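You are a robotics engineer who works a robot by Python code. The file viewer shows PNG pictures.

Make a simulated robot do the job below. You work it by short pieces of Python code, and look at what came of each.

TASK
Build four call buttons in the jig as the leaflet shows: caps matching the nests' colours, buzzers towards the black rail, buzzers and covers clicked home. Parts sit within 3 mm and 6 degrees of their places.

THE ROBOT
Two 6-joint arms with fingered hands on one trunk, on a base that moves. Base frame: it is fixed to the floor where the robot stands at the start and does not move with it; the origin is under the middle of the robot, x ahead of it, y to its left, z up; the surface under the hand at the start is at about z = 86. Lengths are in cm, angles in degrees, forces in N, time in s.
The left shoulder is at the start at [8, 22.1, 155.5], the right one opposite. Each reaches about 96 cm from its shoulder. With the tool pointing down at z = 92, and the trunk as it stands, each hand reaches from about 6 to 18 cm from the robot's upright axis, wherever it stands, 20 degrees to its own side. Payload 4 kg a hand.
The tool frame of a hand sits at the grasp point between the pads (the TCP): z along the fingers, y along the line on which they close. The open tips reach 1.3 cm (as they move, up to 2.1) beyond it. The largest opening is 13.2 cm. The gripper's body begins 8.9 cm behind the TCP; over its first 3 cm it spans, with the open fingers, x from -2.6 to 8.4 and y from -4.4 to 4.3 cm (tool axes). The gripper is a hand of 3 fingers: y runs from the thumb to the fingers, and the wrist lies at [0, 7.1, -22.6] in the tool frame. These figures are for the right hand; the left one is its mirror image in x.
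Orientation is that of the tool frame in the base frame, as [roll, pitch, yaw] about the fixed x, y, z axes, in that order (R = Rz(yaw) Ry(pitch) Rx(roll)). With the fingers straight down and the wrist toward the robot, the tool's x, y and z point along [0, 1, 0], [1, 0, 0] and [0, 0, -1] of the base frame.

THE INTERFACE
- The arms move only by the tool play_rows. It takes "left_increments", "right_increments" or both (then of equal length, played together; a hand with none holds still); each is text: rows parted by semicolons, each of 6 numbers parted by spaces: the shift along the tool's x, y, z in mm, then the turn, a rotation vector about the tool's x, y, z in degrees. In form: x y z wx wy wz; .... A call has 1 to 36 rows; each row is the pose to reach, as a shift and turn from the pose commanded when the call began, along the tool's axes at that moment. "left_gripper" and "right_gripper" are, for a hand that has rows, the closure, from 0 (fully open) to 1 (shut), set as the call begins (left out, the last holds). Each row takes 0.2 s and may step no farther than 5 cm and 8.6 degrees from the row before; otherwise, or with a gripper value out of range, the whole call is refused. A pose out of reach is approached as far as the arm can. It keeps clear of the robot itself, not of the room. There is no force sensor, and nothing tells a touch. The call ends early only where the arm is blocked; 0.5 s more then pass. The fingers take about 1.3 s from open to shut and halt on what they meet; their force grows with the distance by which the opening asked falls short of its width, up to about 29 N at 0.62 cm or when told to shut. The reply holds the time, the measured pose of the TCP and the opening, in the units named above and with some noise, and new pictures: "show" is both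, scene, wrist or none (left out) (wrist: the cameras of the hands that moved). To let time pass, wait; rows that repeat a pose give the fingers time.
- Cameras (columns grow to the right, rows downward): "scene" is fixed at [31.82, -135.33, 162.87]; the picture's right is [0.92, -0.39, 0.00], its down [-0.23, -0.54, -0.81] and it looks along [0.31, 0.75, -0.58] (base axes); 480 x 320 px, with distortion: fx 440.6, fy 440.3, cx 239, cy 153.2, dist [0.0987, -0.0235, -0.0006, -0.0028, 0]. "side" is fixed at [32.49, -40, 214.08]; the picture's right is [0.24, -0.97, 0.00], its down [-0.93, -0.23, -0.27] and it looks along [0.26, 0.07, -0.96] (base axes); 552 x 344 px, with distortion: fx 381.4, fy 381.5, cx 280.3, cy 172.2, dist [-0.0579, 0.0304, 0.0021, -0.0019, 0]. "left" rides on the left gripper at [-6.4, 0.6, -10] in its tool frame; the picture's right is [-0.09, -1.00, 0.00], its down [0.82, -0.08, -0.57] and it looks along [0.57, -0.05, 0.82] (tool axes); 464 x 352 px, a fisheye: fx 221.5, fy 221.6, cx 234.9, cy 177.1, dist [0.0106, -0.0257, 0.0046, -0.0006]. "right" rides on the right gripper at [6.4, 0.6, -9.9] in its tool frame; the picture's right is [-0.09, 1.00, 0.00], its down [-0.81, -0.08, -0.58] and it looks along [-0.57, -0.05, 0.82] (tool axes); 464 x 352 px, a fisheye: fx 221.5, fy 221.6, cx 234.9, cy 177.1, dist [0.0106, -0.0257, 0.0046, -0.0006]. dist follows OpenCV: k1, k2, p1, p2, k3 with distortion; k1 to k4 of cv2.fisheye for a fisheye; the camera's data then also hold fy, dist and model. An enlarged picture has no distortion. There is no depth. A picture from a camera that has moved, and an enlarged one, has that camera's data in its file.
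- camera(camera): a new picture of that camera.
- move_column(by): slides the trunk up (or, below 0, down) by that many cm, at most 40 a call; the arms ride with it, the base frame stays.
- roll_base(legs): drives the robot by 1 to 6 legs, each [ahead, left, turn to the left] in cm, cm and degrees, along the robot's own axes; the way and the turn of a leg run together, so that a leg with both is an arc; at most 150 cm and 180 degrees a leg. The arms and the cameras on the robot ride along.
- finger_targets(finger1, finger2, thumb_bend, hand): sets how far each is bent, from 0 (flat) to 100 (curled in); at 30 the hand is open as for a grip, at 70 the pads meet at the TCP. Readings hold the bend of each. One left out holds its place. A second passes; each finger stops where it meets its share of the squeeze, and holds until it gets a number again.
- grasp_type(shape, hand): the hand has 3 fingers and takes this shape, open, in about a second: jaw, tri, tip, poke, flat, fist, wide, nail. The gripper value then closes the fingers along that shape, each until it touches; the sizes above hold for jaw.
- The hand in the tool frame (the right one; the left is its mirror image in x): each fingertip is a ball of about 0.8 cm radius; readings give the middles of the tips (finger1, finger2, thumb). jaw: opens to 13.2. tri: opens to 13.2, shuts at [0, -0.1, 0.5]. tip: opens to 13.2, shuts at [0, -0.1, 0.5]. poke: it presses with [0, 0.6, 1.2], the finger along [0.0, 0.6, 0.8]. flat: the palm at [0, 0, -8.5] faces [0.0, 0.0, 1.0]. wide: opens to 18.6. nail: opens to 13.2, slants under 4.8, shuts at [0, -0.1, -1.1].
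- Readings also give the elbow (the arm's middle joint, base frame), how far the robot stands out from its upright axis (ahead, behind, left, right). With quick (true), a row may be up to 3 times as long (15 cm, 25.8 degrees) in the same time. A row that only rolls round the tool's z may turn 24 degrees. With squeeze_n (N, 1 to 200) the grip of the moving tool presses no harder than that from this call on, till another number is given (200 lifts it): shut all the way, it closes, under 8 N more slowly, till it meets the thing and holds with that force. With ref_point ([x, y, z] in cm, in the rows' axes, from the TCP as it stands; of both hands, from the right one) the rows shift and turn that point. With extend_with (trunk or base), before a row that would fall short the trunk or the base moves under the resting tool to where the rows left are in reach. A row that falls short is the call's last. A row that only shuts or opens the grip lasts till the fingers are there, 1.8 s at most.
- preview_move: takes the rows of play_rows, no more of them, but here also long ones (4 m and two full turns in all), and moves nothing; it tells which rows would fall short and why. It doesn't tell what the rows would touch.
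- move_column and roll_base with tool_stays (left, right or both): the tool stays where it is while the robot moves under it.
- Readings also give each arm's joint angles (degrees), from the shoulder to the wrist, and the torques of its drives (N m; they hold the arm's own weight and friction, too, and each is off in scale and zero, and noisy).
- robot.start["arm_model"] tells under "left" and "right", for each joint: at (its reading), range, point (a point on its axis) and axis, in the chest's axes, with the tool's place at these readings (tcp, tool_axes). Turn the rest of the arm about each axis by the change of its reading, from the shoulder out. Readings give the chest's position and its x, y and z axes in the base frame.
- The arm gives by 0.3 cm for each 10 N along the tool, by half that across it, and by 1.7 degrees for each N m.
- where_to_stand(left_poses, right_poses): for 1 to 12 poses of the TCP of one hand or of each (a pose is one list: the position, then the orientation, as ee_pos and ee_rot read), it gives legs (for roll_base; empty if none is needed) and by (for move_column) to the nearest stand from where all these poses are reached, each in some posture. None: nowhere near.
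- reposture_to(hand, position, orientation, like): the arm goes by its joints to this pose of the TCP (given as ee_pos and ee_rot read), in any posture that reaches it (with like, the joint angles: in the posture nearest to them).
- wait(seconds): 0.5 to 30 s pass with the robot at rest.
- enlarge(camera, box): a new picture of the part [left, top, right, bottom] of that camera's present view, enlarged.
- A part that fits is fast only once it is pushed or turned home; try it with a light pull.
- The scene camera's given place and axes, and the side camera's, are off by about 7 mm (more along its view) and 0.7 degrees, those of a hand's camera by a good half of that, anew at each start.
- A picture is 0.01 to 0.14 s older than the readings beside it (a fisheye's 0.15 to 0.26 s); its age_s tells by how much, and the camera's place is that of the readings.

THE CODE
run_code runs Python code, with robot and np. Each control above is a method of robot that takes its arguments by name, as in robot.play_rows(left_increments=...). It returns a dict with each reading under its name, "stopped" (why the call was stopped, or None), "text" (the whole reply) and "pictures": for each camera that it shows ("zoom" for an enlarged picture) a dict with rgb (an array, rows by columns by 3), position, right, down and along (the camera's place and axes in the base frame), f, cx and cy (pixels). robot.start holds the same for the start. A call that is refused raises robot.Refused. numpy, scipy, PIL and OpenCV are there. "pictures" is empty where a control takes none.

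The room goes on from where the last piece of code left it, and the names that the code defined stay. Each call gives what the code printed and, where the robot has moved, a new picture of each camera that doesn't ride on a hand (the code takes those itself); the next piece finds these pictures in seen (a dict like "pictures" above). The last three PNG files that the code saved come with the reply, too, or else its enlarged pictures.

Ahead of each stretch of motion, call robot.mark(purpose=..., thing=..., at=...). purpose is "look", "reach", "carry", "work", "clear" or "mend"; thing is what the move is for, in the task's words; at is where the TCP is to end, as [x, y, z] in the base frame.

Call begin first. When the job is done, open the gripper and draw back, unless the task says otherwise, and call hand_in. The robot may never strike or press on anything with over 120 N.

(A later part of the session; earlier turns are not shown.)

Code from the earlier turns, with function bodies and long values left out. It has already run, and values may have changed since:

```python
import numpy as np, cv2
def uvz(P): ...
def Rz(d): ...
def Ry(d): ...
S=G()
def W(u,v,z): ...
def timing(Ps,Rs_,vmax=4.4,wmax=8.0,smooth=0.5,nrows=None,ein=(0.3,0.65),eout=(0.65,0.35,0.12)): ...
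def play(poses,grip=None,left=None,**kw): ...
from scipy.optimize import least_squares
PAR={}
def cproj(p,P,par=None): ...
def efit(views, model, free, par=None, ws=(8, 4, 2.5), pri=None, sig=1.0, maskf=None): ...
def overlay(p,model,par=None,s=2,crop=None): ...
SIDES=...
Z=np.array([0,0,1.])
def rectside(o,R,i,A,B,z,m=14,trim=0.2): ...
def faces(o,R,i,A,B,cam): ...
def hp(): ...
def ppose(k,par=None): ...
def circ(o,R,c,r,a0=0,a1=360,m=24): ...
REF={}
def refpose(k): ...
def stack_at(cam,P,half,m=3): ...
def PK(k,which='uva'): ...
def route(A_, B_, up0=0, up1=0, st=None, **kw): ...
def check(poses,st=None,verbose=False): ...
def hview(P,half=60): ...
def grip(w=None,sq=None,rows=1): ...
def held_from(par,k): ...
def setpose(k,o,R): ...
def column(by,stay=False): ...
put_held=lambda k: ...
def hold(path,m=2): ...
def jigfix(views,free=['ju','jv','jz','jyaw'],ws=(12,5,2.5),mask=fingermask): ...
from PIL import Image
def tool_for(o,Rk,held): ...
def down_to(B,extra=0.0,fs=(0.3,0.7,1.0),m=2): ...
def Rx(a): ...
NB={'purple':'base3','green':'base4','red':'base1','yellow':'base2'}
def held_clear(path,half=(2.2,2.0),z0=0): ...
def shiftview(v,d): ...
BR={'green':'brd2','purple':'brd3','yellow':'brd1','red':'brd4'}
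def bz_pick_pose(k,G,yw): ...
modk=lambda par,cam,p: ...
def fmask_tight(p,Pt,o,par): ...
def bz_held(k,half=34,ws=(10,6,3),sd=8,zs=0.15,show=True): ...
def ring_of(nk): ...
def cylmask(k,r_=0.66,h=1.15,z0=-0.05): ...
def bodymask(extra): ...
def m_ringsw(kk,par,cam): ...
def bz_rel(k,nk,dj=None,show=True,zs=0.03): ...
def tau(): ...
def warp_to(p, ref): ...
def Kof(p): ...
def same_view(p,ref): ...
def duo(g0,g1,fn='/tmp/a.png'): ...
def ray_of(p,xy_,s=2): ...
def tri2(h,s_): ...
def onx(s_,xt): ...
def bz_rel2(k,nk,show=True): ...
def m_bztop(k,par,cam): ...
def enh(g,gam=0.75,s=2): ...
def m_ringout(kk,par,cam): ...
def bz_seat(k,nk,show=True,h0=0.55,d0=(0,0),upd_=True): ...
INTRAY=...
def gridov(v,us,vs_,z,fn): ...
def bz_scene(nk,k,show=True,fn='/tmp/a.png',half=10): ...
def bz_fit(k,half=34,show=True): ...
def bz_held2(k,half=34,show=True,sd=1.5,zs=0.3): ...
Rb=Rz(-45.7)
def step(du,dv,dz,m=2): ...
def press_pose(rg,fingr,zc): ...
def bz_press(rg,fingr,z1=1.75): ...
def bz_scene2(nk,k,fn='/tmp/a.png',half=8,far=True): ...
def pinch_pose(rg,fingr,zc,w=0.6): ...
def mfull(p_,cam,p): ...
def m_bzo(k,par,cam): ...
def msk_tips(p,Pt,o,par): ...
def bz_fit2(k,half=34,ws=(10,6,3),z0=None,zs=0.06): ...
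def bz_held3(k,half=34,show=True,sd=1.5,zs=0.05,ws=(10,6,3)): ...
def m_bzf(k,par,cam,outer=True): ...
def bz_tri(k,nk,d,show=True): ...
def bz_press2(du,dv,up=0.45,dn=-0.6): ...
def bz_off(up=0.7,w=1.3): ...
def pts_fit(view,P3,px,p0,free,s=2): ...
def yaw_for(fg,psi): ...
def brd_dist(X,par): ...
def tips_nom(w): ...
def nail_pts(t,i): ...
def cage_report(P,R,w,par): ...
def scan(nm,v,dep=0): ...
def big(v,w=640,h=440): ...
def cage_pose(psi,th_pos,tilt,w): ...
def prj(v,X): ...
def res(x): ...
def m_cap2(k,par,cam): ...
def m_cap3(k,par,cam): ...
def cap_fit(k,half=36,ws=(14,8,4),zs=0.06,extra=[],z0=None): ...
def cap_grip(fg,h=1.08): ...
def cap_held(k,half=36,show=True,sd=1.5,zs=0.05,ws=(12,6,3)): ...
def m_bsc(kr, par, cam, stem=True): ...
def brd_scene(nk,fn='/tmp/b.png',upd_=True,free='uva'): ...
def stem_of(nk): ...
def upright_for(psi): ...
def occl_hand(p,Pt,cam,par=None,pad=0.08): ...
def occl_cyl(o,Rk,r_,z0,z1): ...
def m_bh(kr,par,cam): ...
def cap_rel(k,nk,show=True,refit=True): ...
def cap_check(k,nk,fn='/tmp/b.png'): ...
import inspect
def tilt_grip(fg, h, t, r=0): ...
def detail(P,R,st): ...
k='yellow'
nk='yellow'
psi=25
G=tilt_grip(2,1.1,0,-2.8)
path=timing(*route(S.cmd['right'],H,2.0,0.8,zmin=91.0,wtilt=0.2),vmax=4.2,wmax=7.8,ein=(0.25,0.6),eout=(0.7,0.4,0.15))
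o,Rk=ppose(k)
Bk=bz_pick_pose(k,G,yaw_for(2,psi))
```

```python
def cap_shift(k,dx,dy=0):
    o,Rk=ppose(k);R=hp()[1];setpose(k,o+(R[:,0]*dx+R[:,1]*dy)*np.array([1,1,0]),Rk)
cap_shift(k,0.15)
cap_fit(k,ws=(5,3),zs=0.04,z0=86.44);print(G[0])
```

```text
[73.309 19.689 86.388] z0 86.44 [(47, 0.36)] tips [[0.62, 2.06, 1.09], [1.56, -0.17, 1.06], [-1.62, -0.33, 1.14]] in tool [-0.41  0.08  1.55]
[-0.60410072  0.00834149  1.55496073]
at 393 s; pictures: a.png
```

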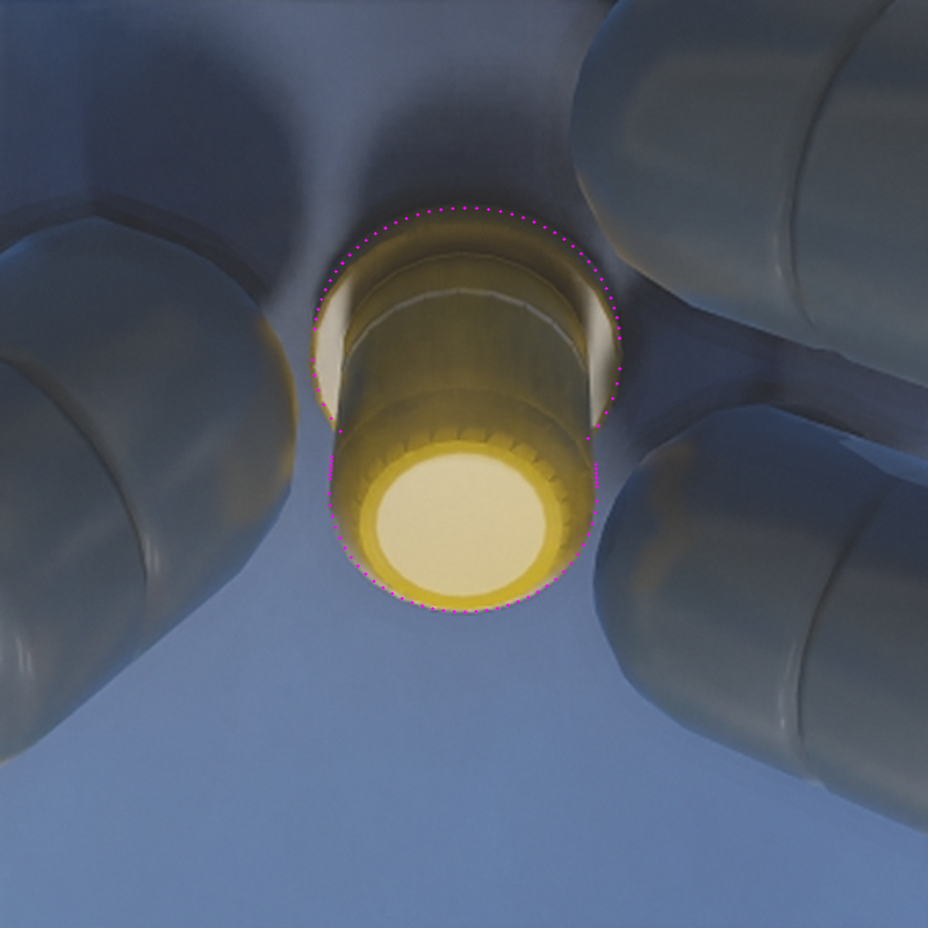

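```python
step(-0.02,0.18,-0.04,m=3)
cap_fit(k,ws=(10,6,3),zs=0.06);print(tau())
```

```text
t 393.5 stop None uvz [73.37 20.29 87.9 ] err [ 0.27 -0.17 -0.  ] [-0.1 -0.1 -0.3] w 1.51 chest 158.41 q [-55.4, 22.2, 0.0, 49.0, 20.2, -106.3, 29.9]
[73.339 19.67  86.346] z0 86.37 [(38, 0.32)] tips [[0.57, 2.26, 1.09], [1.51, 0.03, 1.06], [-1.67, -0.14, 1.15]] in tool [-0.61  0.04  1.55]
[ 0.6 14.4 -0.4  6.   0.2 -0.4  0. ]
at 394 s; pictures: scene, side, a.png
```

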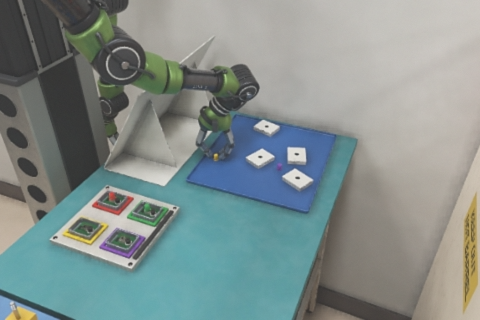

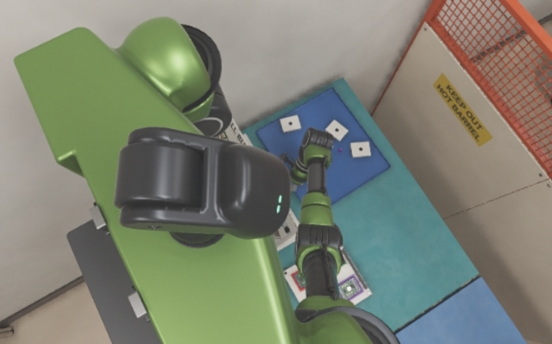

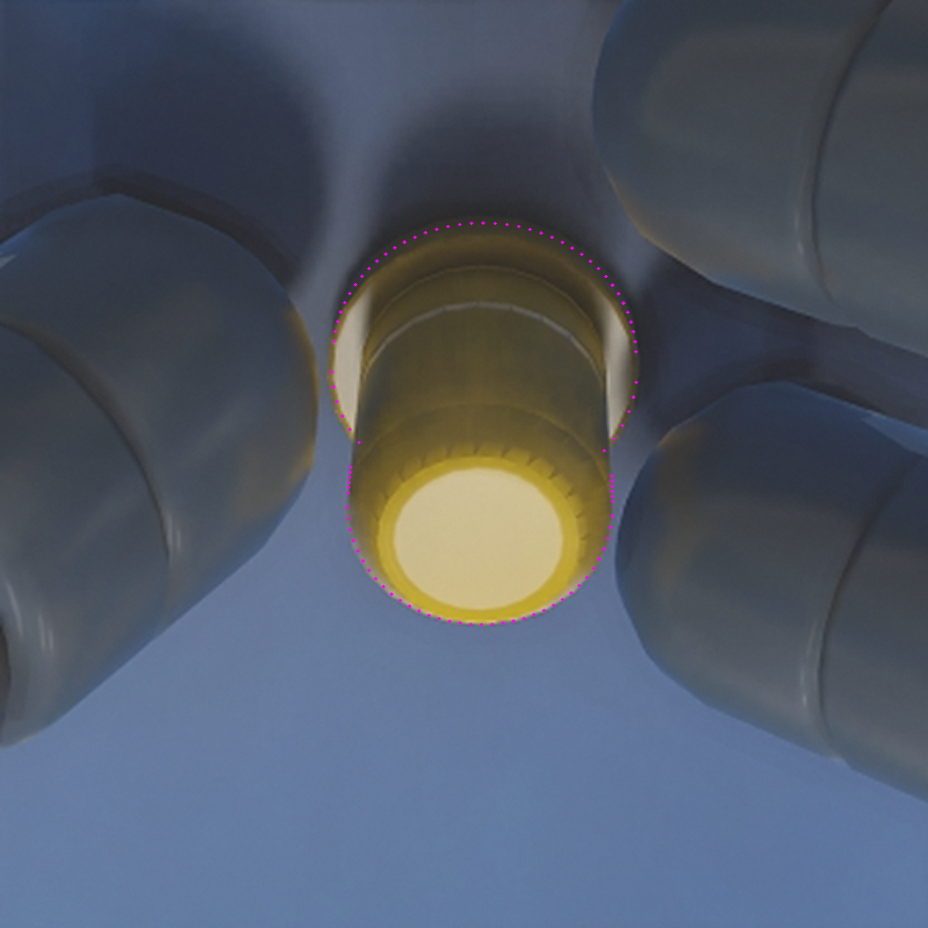

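```python
S.held=held_from(PAR,k)
grip(w=0.45,sq=3);cap_held(k,ws=(8,5,3))
B=tool_for(stem_of(nk)+Z*2.3+W(-0.1,-0.05,0),upright_for(80),S.held)
path=timing(*route(S.cmd['right'],B,1.8,1.0,zmin=91.0,wtilt=0.3),vmax=3.6,wmax=7.0,ein=(0.15,0.35,0.7),eout=(0.7,0.45,0.25,0.1))
Q=check(path,verbose=True);print(held_clear(path,(0.8,0.8)))
```

```text
t 394.4 stop None uvz [73.39 20.29 87.92] err [ 0.29 -0.18  0.02] [-0.1 -0.1 -0.3] w 0.94 chest 158.41 q [-55.4, 22.2, 0.0, 49.1, 20.2, -106.3, 29.9]
tips [[1.17, 1.01, 0.4], [-1.21, 1.2, 0.56], [0.06, -1.26, 0.3]]
[(28, 0.34)] held [-0.704  0.08   1.595] change [-0.09   0.041  0.041] [-0.21 -2.5   0.02] sd z 0.045 tips [[0.09, 2.05, 1.27], [1.26, -0.02, 1.0], [-1.5, 0.08, 1.34]]
0 [73.2 20.2 88.4] [ -55.   21.   52.   20. -108.   30.] c2.4 w18.9 s14.9 low86.0 tilt0
1 [73.6 20.1 89.5] [ -55.   19.   57.   21. -109.   30.] c2.3 w19.5 s14.8 low87.1 tilt1
2 [75.1 19.6 91.1] [ -52.   15.   65.   21. -110.   30.] c2.5 w20.8 s14.6 low88.6 tilt6
3 [76.8 17.8 92.8] [ -49.    9.   77.   21. -110.   27.] c3.2 w23.7 s14.1 low90.1 tilt12
4 [77.4 14.6 94. ] [ -46.    3.   87.   18. -110.   22.] c4.9 w27.7 s13.5 low91.0 tilt18
5 [76.9 11.2 94.5] [ -44.   -3.   95.   14. -110.   16.] c5.9 w31.6 s12.2 low91.2 tilt20
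6 [76.   7.9 94.6] [ -42.   -9.  100.    9. -110.    9.] c6.4 w35.2 s11.3 low91.2 tilt21
7 [74.8  4.6 94.5] [ -41.  -13.  104.    4. -110.    3.] c5.9 w38.6 s10.9 low91.1 tilt21
8 [73.4  1.4 94.4] [ -40.  -17.  108.   -1. -110.   -4.] c5.3 w41.6 s10.9 low91.0 tilt20
9 [71.9 -1.8 94.3] [ -38.  -21.  111.   -5. -110.  -11.] c4.4 w43.7 s11.0 low91.0 tilt19
10 [70.2 -4.9 94.3] [ -37.  -25.  113.  -10. -110.  -18.] c5.1 w45.7 s11.4 low91.2 tilt16
11 [68.3 -7.8 94.4] [ -35.  -29.  115.  -14. -110.  -25.] c5.6 w47.6 s11.3 low91.4 tilt14
12 [ 66.1 -10.5  94.5] [ -33.  -32.  117.  -18. -109.  -32.] c6.3 w49.3 s11.0 low91.7 tilt11
13 [ 63.7 -13.1  94.4] [ -32.  -36.  118.  -21. -108.  -38.] c7.1 w50.8 s10.9 low91.8 tilt7
14 [ 61.2 -15.4  93.9] [ -32.  -39.  118.  -24. -107.  -43.] c7.7 w52.0 s11.0 low91.4 tilt4
15 [ 59.4 -16.9  93.1] [ -33.  -40.  117.  -25. -106.  -45.] c8.0 w52.7 s11.2 low90.6 tilt2
16 [ 58.4 -17.8  92.2] [ -34.  -41.  115.  -26. -105.  -45.] c8.2 w53.0 s11.4 low89.7 tilt2
17 [ 58.  -18.2  91.6] [ -35.  -41.  114.  -27. -104.  -45.] c8.4 w53.1 s11.6 low89.1 tilt2
18 [ 57.8 -18.3  91.3] [ -35.  -41.  114.  -27. -104.  -45.] c8.4 w53.2 s11.6 low88.8 tilt3
19 rows; leaflet 2.3 wall 18.9 self 10.9 jmargin 4.6 J4min 52 low 86.0 tilt 21 dq 11
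[-1.3 -0.1  1.3  2.9  4.   4.5  4.6  4.8  6.   4.2  3.7  2.2  3.9  4.4
  3.3  2.1  1.2  0.6  0.3]
at 394 s; pictures: scene, side, a.png
```

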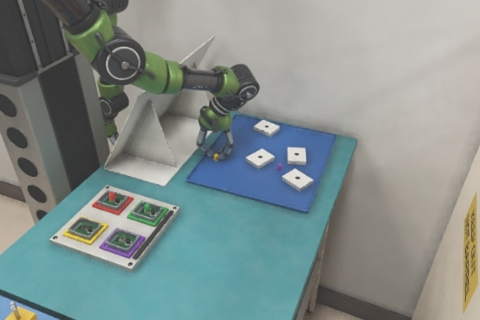

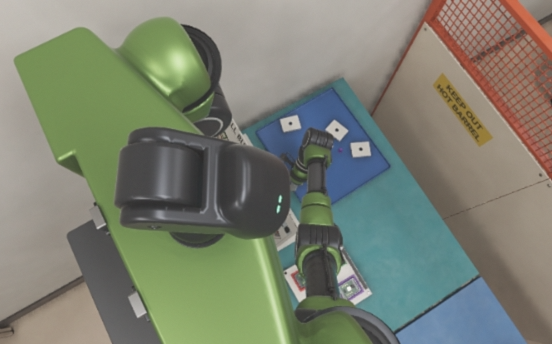

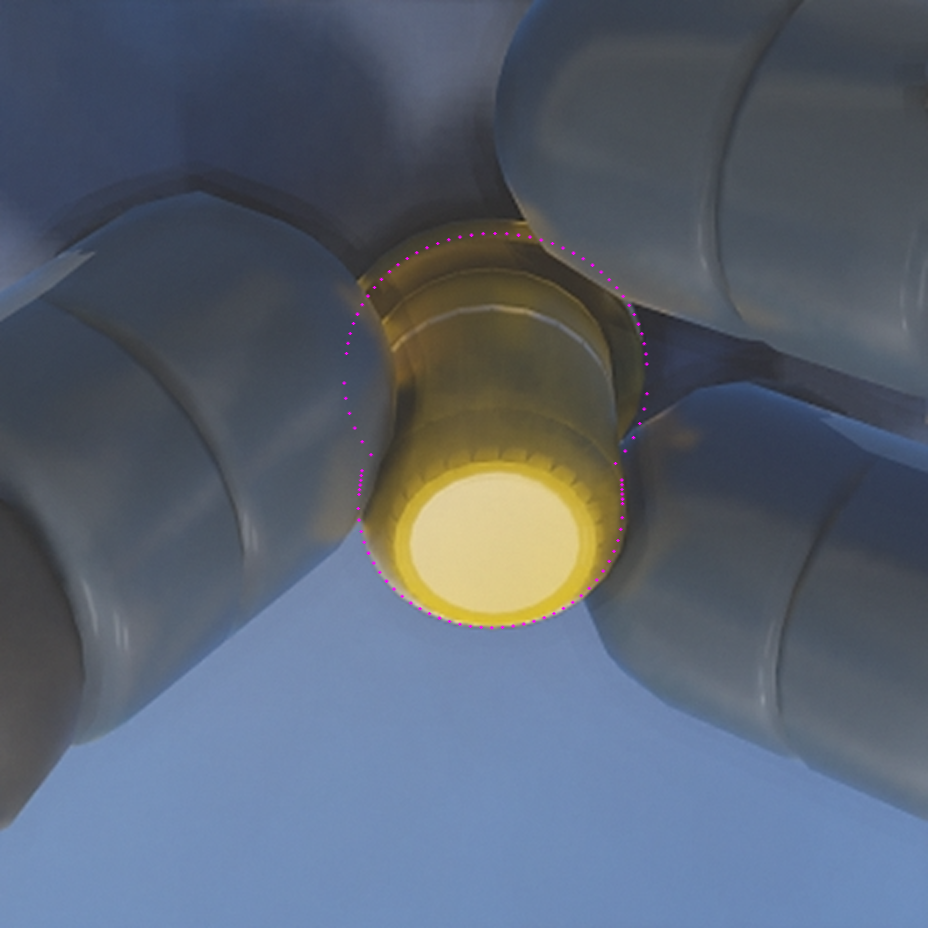

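```python
S.held=(np.array([-0.62,0.075,1.55]),hp()[1].T@Rz(-45.7))
B=tool_for(stem_of(nk)+Z*2.35+W(-0.05,0.0,0),upright_for(80),S.held)
path=timing(*route(S.cmd['right'],B,1.8,1.0,zmin=91.2,wtilt=0.3),vmax=3.4,wmax=6.5,ein=(0.15,0.35,0.7),eout=(0.7,0.45,0.25,0.1))
Q=check(path);print(held_clear(path,(0.8,0.8)))
robot.mark(purpose='carry',thing='yellow cap',at=[float(x) for x in B[0]-Z*0.9])
play(hold(path,3));INTRAY.remove(k)
d=cap_rel(k,nk)
```

```text
20 rows; leaflet 2.3 wall 18.9 self 10.8 jmargin 4.6 J4min 52 low 86.0 tilt 22 dq 11
[-1.2 -0.2  1.2  2.6  4.   4.7  4.9  5.   6.3  6.3  4.5  3.9  2.5  4.3
  4.6  3.4  2.2  1.3  0.7  0.4]
t 399.8 stop None uvz [ 58.04 -18.07  91.28] err [ 0.26  0.02 -0.01] [-0.1  0.1  0. ] w 0.91 chest 158.41 q [-40.8, -41.6, 0.0, 114.0, -25.2, -104.7, -38.6]
[(32, 0.12)] held [-0.559  0.036  1.536] change [ 0.061 -0.039 -0.014] [ 2.17  2.91 -0.03] sd z 0.028 tips [[-0.03, 1.99, 1.04], [1.28, -0.07, 1.04], [-1.49, 0.05, 1.16]]
jig shift {'ju': 0.053, 'jv': 0.009, 'jz': -0.126} [(159, 0.18)]
board (hand) [np.float64(-0.048), np.float64(0.038)] [(4, 0.2)]
hand only [-0.113 -0.082  2.487] tilt [2.9 1.9]
board (scene) [np.float64(0.0), np.float64(0.003)] [(49, 0.44)]
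depth -0.015 lat -0.122 [(37, 0.36)] OFFSET [-0.088 -0.029  2.51 ] tau [ 0.  -4.5 -0.4  5.6 -0.3 -0.5  0. ]
at 400 s; pictures: scene, side, a.png, b.png
```

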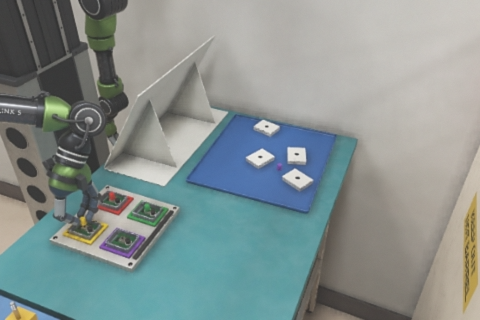

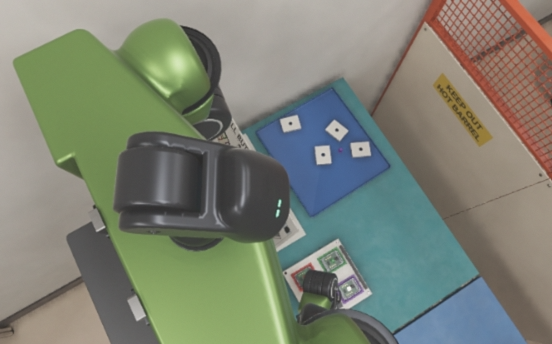

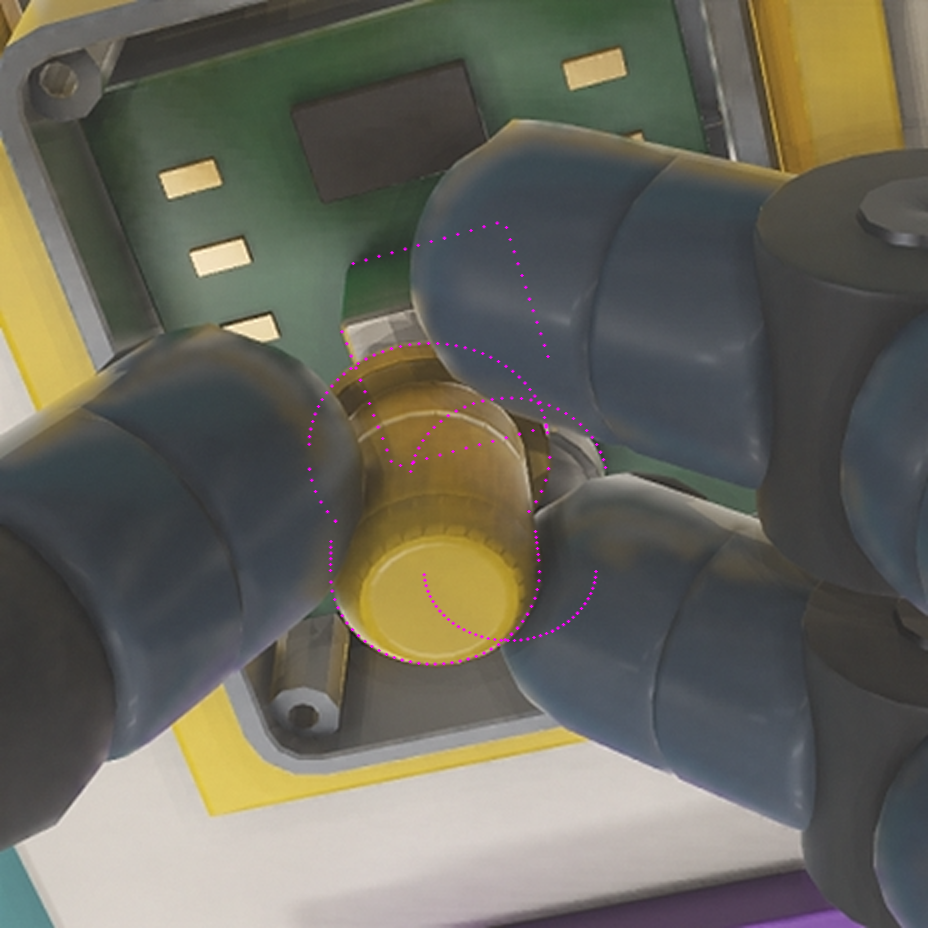

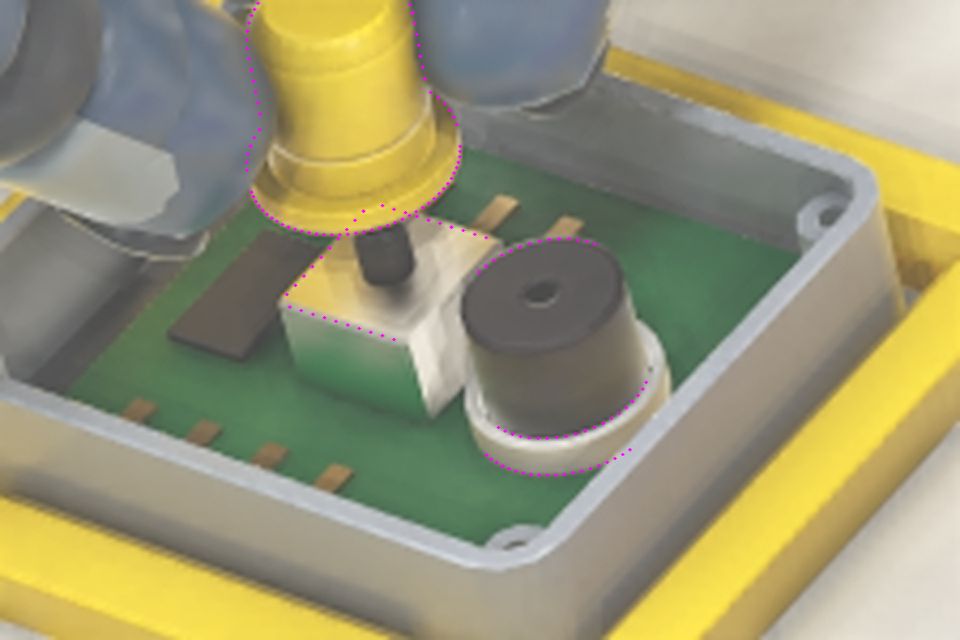

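```python
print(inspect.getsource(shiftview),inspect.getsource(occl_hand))
def cap_rel2(k,nk,show=True):
    kr=BR[nk];kb=NB[nk]
    put_held(k);o,Rk=ppose(k);S.dj=np.zeros(3)
    oc=[occl_cyl(o,Rk,0.82,-0.02,0.2),occl_cyl(o,Rk,0.67,0,1.65)]
    mk=lambda p,Pt,cam,par:occl_hand(p,Pt,cam)&oc[0](Pt,cam)&oc[1](Pt,cam)
    aw=hview(ppose(kb)[0]+Z*1.2,115);pj=jigfix([aw],['ju','jv','jz'],mask=mk);dj=W(*[pj['j'+x]-PAR['j'+x] for x in 'uvz'])
    az=hview(o+Z*0.8,36);vs=stack_at('scene',ppose(kr)[0]+Z*1.9+W(0.4,0,0),11,m=10);S.dj=dj
    oc2=[occl_cyl(o-dj,Rk,0.85,-0.02,0.2),occl_cyl(o-dj,Rk,0.7,0,1.65)];ms=lambda p_,cam,p:m_bsc(kr,p_,cam,False)
    REF[kr]=ppose(kr);ps,_=efit([vs],ms,PK(kr,'uv'),ws=(10,6,4),maskf=lambda p,Pt,cam,par:occl_hand(p,Pt,cam,pad=0.15)&oc2[0](Pt,cam)&oc2[1](Pt,cam))
    print('board (scene)',[round(ps[kr+'_'+x]-PAR[kr+'_'+x],3) for x in 'uv'],efit.info)
    st=ppose(kr,ps)[0]-Z*0.36+dj;vs2=shiftview(vs,-dj);S.dj=np.zeros(3)
    REF[k]=ppose(k);pp=dict(PAR,kf=0.76,kr=0.595,kh=1.635);mc=lambda par,cam,p:m_cap3(k,par,cam)
    mk2=lambda p,Pt,cam,par:(msk_tips(p,Pt,cam,par) if p is az else occl_hand(p,Pt,cam,pad=0.05))
    p2,sd_=efit([az,vs2],mc,PK(k,['u','v','z','rx','ry']),par=pp,ws=(12,7,4,3),maskf=mk2,pri={k+'_rx':(PAR[k+'_rx'],3),k+'_ry':(PAR[k+'_ry'],3)})
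    o,Rk=ppose(k,p2);d=Rb.T@(o-st)
    print(efit.info,'OFFSET',d.round(3),'tilt',np.round([np.degrees(np.arcsin((Rb.T@Rk)[0,2])),np.degrees(np.arcsin((Rb.T@Rk)[1,2]))],1),'tau',tau())
    if show:
        Image.fromarray(overlay(az,mc,p2,2)).save('/tmp/a.png')
        p3=dict(p2);
        for x,dd in zip('uvz',Rb.T@dj):p3[kr+'_'+x]=ps[kr+'_'+x]+dd
        Image.fromarray(overlay(dict(vs2,rgb=enh(vs['rgb'],0.85,1)),lambda p_,cam,p:m_bsc(kr,p_,cam,False)+mc(p_,cam,p),p3,2)).save('/tmp/b.png')
    REF.pop(k);REF.pop(kr);S.held=held_from(p2,k);print('held',S.held[0].round(3));return d
d=cap_rel2(k,nk)
```

```text
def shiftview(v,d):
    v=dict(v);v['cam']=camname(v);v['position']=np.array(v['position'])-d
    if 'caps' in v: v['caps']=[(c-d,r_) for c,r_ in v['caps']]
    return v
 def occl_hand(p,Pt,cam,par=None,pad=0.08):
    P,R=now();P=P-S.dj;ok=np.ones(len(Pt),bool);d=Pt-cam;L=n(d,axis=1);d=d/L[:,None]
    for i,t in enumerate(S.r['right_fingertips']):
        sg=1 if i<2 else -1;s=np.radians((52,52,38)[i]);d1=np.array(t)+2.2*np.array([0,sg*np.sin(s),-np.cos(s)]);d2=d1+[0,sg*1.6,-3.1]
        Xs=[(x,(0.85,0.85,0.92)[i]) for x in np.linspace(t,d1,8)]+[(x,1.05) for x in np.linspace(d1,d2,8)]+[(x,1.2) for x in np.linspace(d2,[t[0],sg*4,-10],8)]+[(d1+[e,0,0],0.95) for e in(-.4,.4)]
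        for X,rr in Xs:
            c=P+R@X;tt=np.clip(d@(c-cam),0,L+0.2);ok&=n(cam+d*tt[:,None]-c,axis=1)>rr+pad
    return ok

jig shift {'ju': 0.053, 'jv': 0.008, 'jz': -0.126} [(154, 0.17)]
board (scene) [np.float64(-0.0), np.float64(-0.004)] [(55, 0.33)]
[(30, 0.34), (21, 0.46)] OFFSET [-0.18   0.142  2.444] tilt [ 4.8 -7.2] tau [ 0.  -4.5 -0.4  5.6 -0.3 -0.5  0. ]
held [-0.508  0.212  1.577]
at 400 s; pictures: a.png, b.png
```

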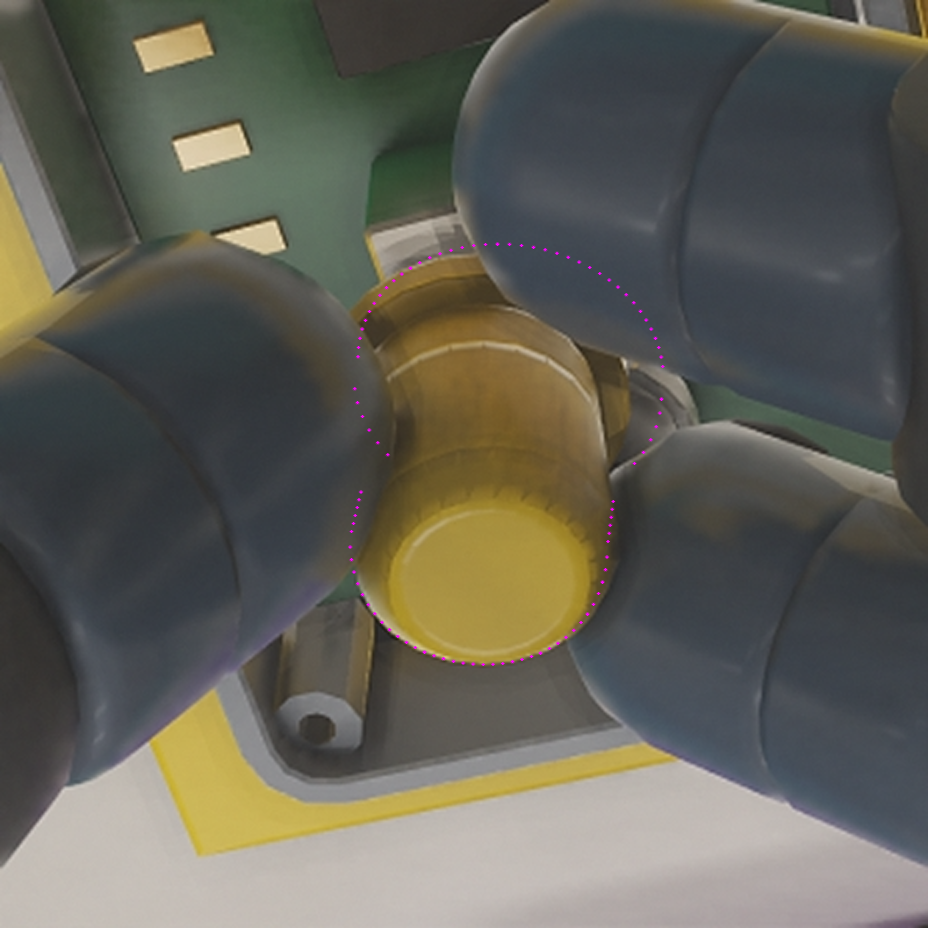

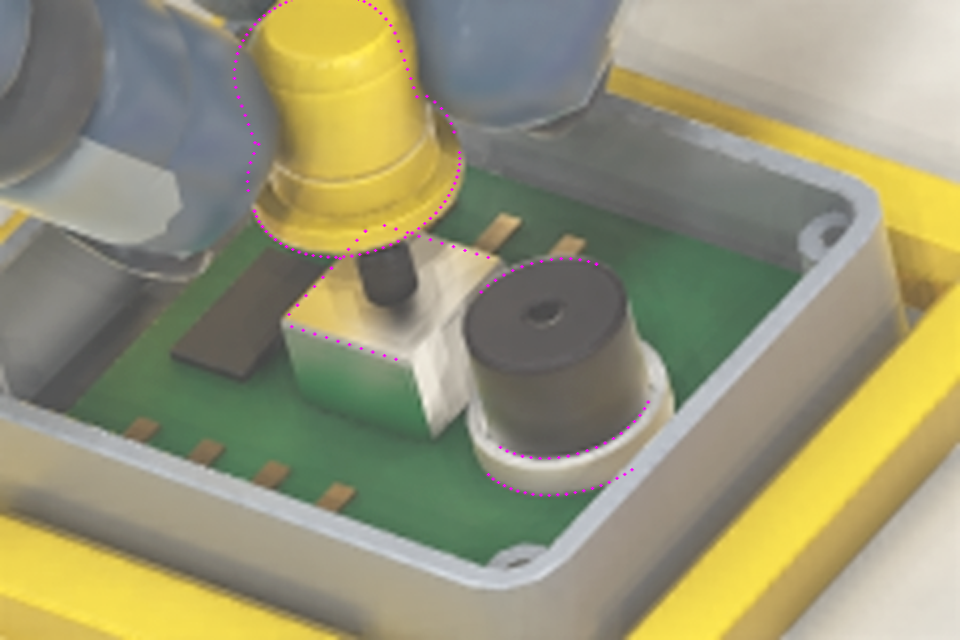

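```python
S.held=(np.array([-0.575,0.045,1.54]),S.held[1]);S.held=(S.held[0],hp()[1].T@Rz(-45.7)@Ry(1.5)@Rx(-1))
cap_held(k,sd=2,zs=0.03,ws=(6,4,3))
kr=BR[nk];dj=W(0.053,0.008,-0.126)
az=hview(ppose(kr)[0]+Z*0.6+W(-0.7,0,0)+dj,45);P0_=dict(PAR)
for x,dd in zip('uvz',Rb.T@dj):P0_[kr+'_'+x]+=dd
def m_sw(par,cam,p):
    o,R=ppose(kr,par);E=[]
    for i in range(4):
        E.append(rectside(o,R,i,par['sw'],par['sw'],par['sh'],12,0.0));E.append(rectside(o,R,i,par['sw'],par['sw'],par['pt'],12,0.0));E.append(rectside(o,R,i,par['pA'],par['pB'],par['pt'],30,0.0))
    return E+[circ(o,R,(1.46,0,par['rh']),par['ro'],m=40)]+m_cap3(k,par,cam)
Image.fromarray(overlay(az,m_sw,P0_,2)).save('/tmp/b.png');print({x:round(PAR[kr+'_'+x],3) for x in ('u','v','z','a')})
```

```text
[(33, 0.14)] held [-0.552  0.039  1.534] change [ 0.023 -0.006 -0.006] [ 1.05  1.57 -0.  ] sd z 0.028 tips [[-1.65, 1.11, 1.02], [0.79, 1.01, 1.04], [-0.9, -1.2, 1.16]]
{'u': np.float64(58.541), 'v': np.float64(-18.317), 'z': np.float64(87.757), 'a': np.float64(2.408)}
at 400 s; pictures: a.png, b.png
```

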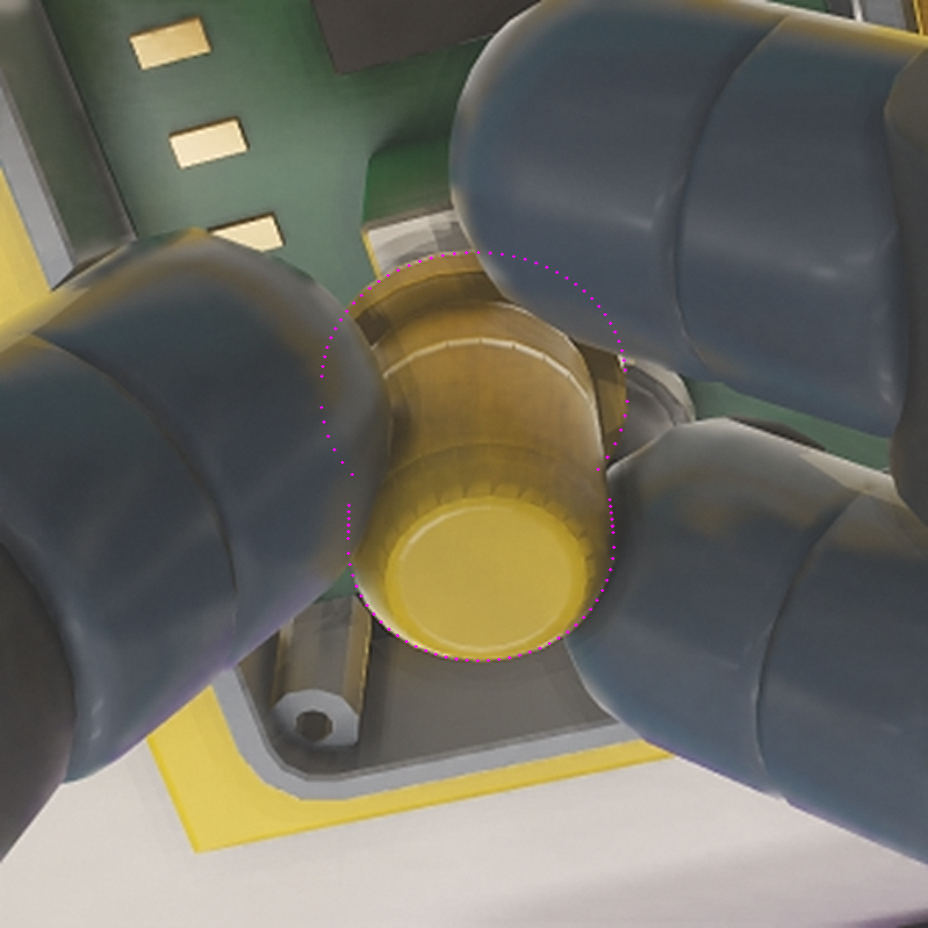

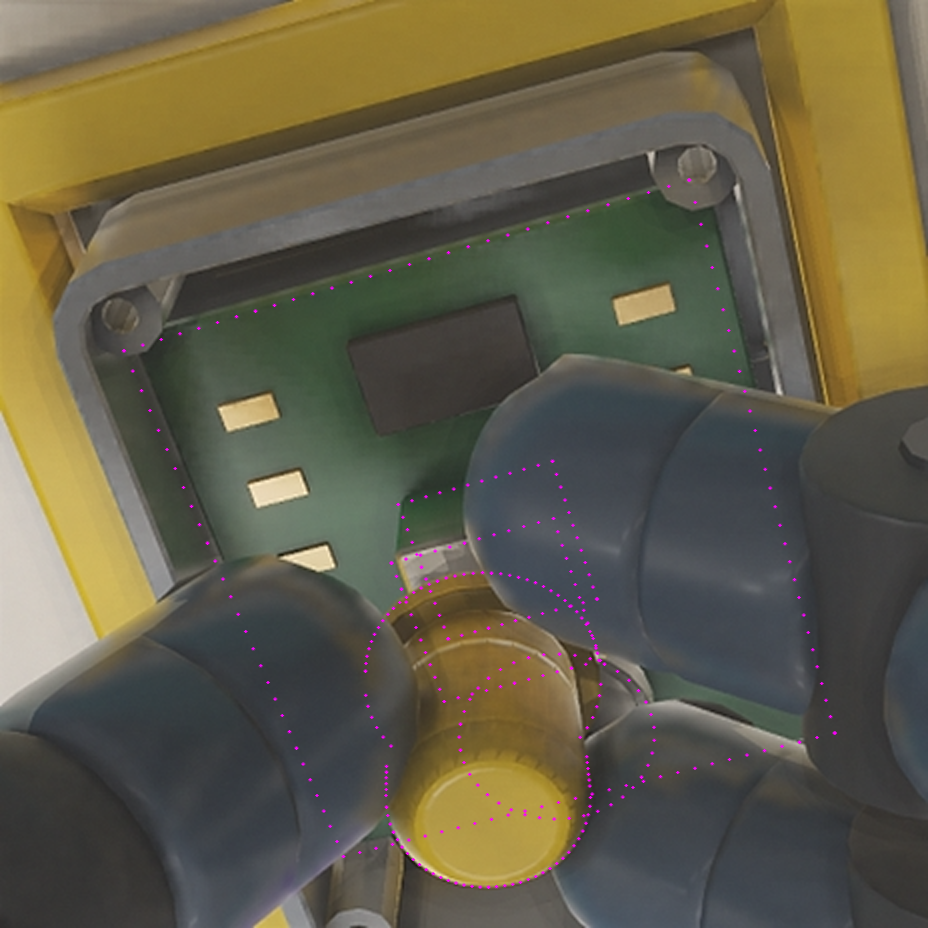

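```python
def m_bh(kr,par,cam):
    o,R=ppose(kr,par);o0,R0_=refpose(kr);e=R0_.T@(cam-o0)-[1.46,0,0];az=np.degrees(np.arctan2(e[1],e[0]))
    E=[circ(o,R,(1.46,0,1.31),0.6,az+92,az+268,40)]
    P,T=circ(o,R,(1.46,0,par['pt']),par['ro'],az-80,az+80,30);E.append((P,T,'grey',5,-np.cross(T,Z)))
    for i in range(4):
        nn=R0_@SIDES[i][0];f=faces(o0,R0_,i,0.57,0.57,cam)
        if f<0: E.append((*rectside(o,R,i,par['sw'],par['sw'],par['sh'],12,0.05),'rgb',6))
        elif abs(SIDES[i][0][0]-1)>0.5 and f>1: E.append((*rectside(o,R,i,par['sw'],par['sw'],par['pt'],12,0.05),'rgb',4))
    if (R0_.T@(cam-o0))[0]<0 and 'padu' in par:
        for su in range(2):
            for sv in (1,-1):
                c=o+R@np.array([par['padu']+su*par['padd'],sv*par['padv'],0])
                for i in range(4):
                    if SIDES[i][0][0]>-0.5: E.append((*rectside(c,R,i,par['pada'],par['padb'],par['pt']+0.02,4,0.04),'lum',10,-R0_@SIDES[i][0]))
    return E
# pad layout from this picture, in the board frame as the switch corner and outline place it
def backp(p,px,z):
    f=lambda x:(cproj(p,np.array([W(x[0],x[1],z)]),PAR)[0]-px);return W(*least_squares(f,[58,-18]).x,z)
zt=P0_[kr+'_z']+0.18
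pts={n_:backp(az,np.array(px)/2-0.25,zt) for n_,px in dict(L1=(248.5,412.5),L2=(278.5,488.5),R1=(644,304.5),La=(218,407),Lb=(272,393),Lc=(279,417),Ld=(225,432)).items()}
pts['sw']=backp(az,np.array([397,553])/2-0.25,P0_[kr+'_z']+1.05)
o,R=ppose(kr,P0_)
for n_,x in pts.items():print(n_,(R.T@(x-o)).round(3))
step(0.08,0.05,-0.3,m=3)
```

```text
L1 [-1.543 -1.33   0.18 ]
L2 [-0.942 -1.335  0.18 ]
R1 [-1.49   1.489  0.18 ]
La [-1.643 -1.517  0.18 ]
Lb [-1.63  -1.123  0.18 ]
Lc [-1.449 -1.139  0.18 ]
Ld [-1.455 -1.539  0.18 ]
sw [-0.629 -0.509  1.05 ]
t 400.6 stop None uvz [ 58.16 -18.06  91.09] err [ 0.26 -0.04  0.1 ] [-0.1  0.1  0. ] w 0.91 chest 158.41 q [-40.6, -41.2, 0.0, 113.4, -25.2, -104.3, -38.6]
at 401 s; pictures: scene, side
```

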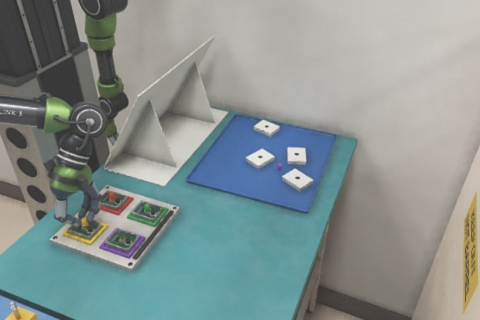

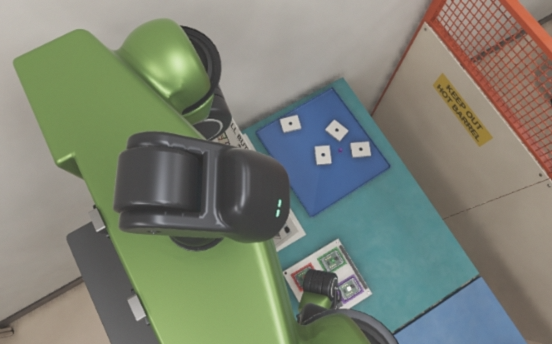

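```python
PAR.update(padu=-1.46,padd=0.6,padv=1.41,pada=0.095,padb=0.2);PAR[kr+'_a']=1.33
d=cap_rel(k,nk)
```

```text
[(34, 0.18)] held [-0.525  0.047  1.523] change [ 0.027  0.008 -0.011] [-0.1   1.42  0.06] sd z 0.028 tips [[-1.65, 1.11, 0.97], [0.79, 1.0, 1.04], [-0.9, -1.2, 1.14]]
jig shift {'ju': -0.066, 'jv': -0.146, 'jz': -0.104} [(162, 0.22)]
board (hand) [np.float64(-0.062), np.float64(0.047)] [(35, 0.27)]
hand only [0.066 0.133 2.178] tilt [4.7 1.3]
board (scene) [np.float64(0.002), np.float64(0.027)] [(54, 0.25)]
depth -0.017 lat 0.039 [(40, 0.47)] OFFSET [0.048 0.119 2.189] tau [ 0.3 -4.8 -0.4  5.9 -0.4 -0.4  0. ]
at 401 s; pictures: a.png, b.png
```

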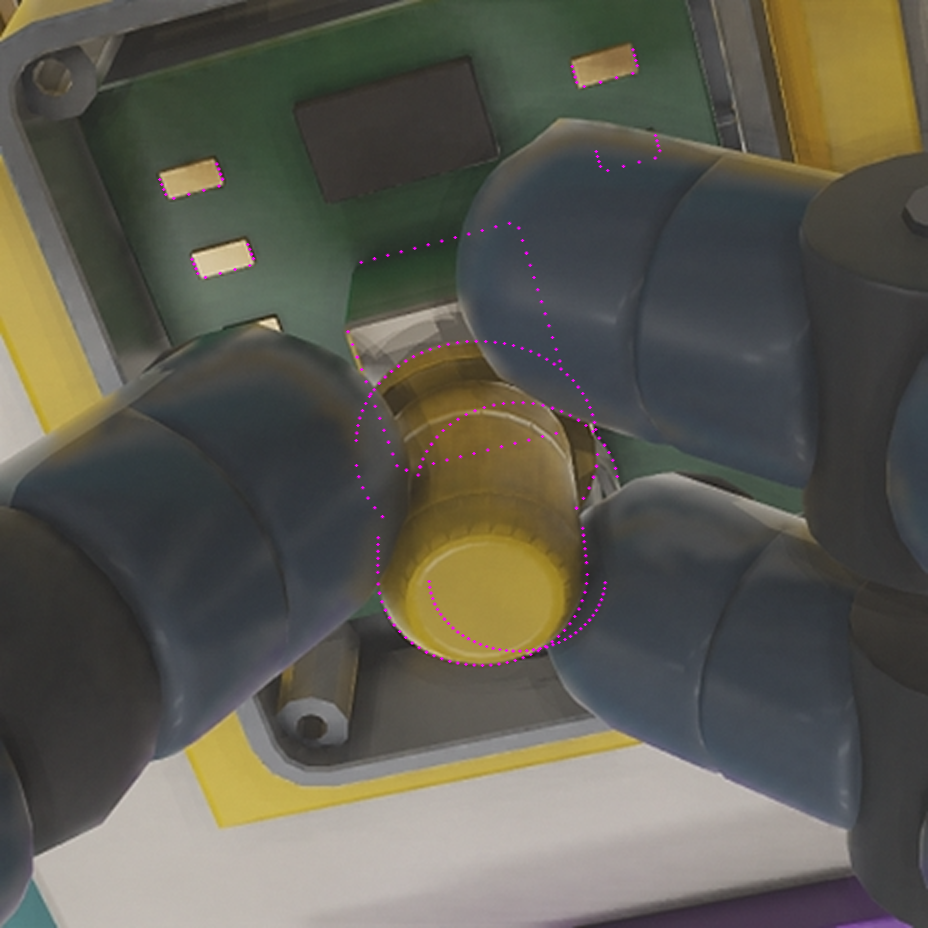

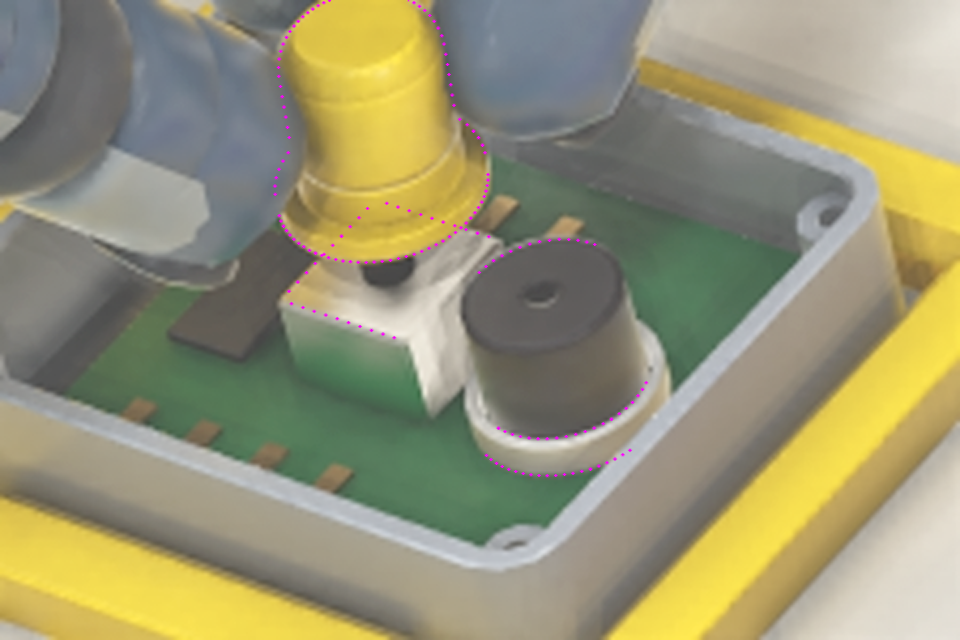

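```python
step(-0.04,-0.10,0.0,m=3)
d=cap_rel(k,nk)
```

```text
t 401.5 stop None uvz [ 58.19 -18.11  91.01] err [ 0.35 -0.06  0.02] [-0.1  0.1  0. ] w 0.91 chest 158.41 q [-40.2, -41.3, 0.0, 113.4, -25.4, -104.1, -38.9]
[(33, 0.09)] held [-0.521  0.045  1.523] change [ 0.004 -0.002  0.   ] [-0.03  0.    0.06] sd z 0.028 tips [[-1.65, 1.11, 0.96], [0.8, 1.01, 1.04], [-0.89, -1.2, 1.14]]
jig shift {'ju': -0.083, 'jv': -0.149, 'jz': -0.092} [(155, 0.17)]
board (hand) [np.float64(-0.055), np.float64(0.053)] [(38, 0.29)]
hand only [0.033 0.028 2.166] tilt [4.6 1.3]
board (scene) [np.float64(0.003), np.float64(0.028)] [(58, 0.24)]
depth -0.017 lat 0.038 [(46, 0.49)] OFFSET [0.015 0.015 2.177] tau [ 0.3 -5.  -0.3  5.9 -0.4 -0.4  0. ]
at 402 s; pictures: scene, side, a.png, b.png
```

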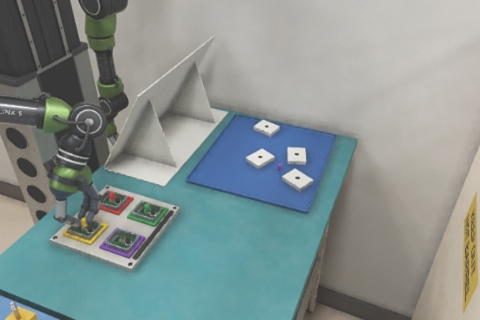

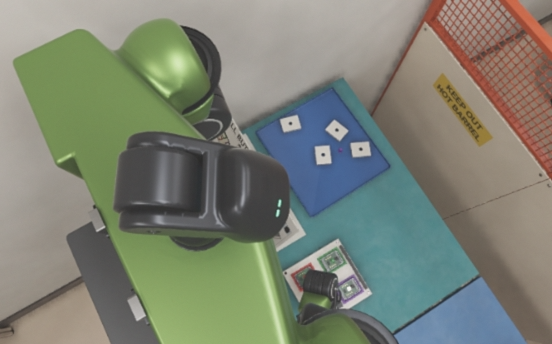

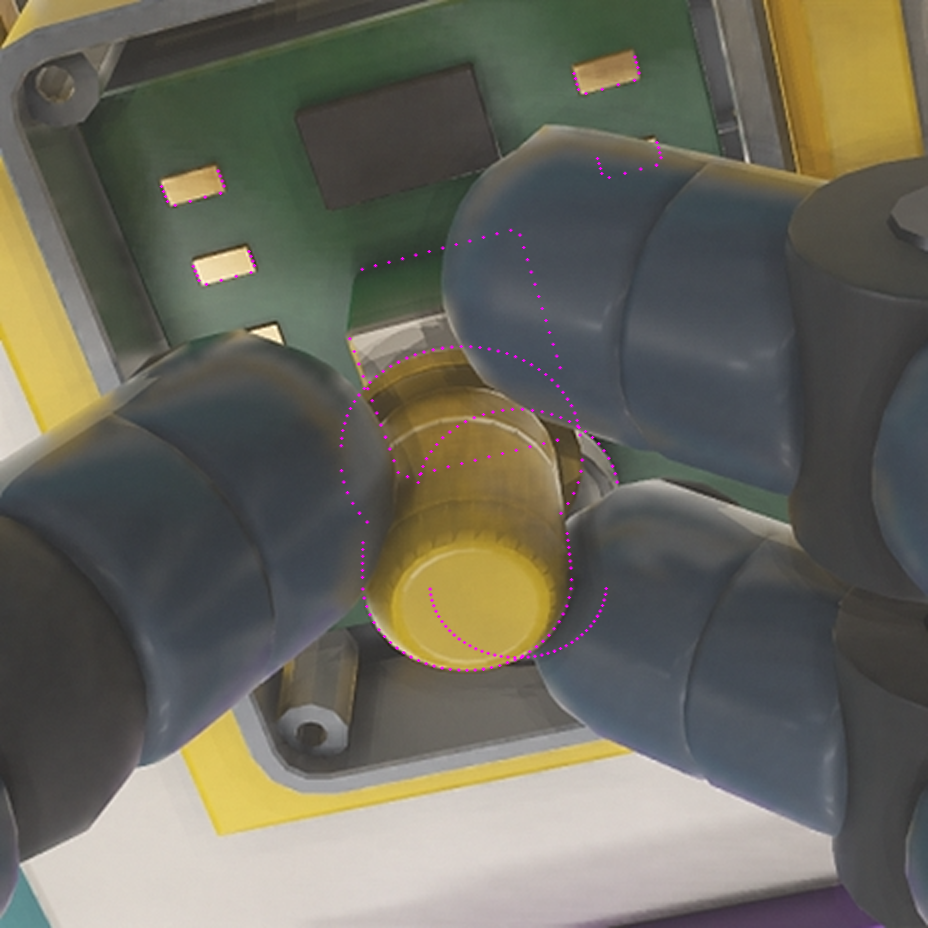

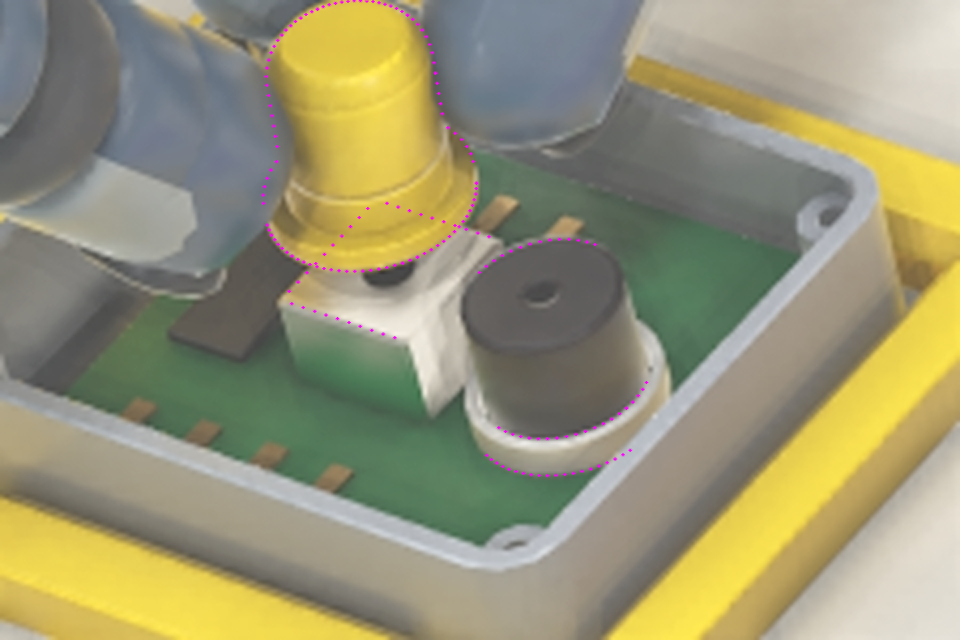

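```python
column(-0.73)
d=cap_rel(k,nk)
```

```text
t 402.3 stop None uvz [ 58.19 -18.1   90.34] err [ 0.36 -0.05  0.08] [-0.1  0.1  0. ] w 0.91 chest 157.76 q [-40.2, -41.2, 0.0, 113.2, -25.4, -104.0, -38.9]
[(35, 0.12)] held [-0.51   0.053  1.519] change [ 0.011  0.008 -0.004] [-0.21  0.72  0.07] sd z 0.028 tips [[-1.65, 1.1, 0.94], [0.79, 1.0, 1.04], [-0.9, -1.2, 1.13]]
jig shift {'ju': -0.118, 'jv': -0.151, 'jz': -0.32} [(167, 0.25)]
board (hand) [np.float64(-0.029), np.float64(0.047)] [(24, 0.42)]
hand only [0.03  0.044 1.666] tilt [5.4 1.1]
board (scene) [np.float64(0.03), np.float64(0.037)] [(40, 0.18)]
depth 0.117 lat 0.08 [(42, 0.76)] OFFSET [ 0.065 -0.007  1.559] tau [-0.2 -4.3 -0.4  5.6 -0.3 -0.3  0. ]
at 402 s; pictures: scene, side, a.png, b.png
```

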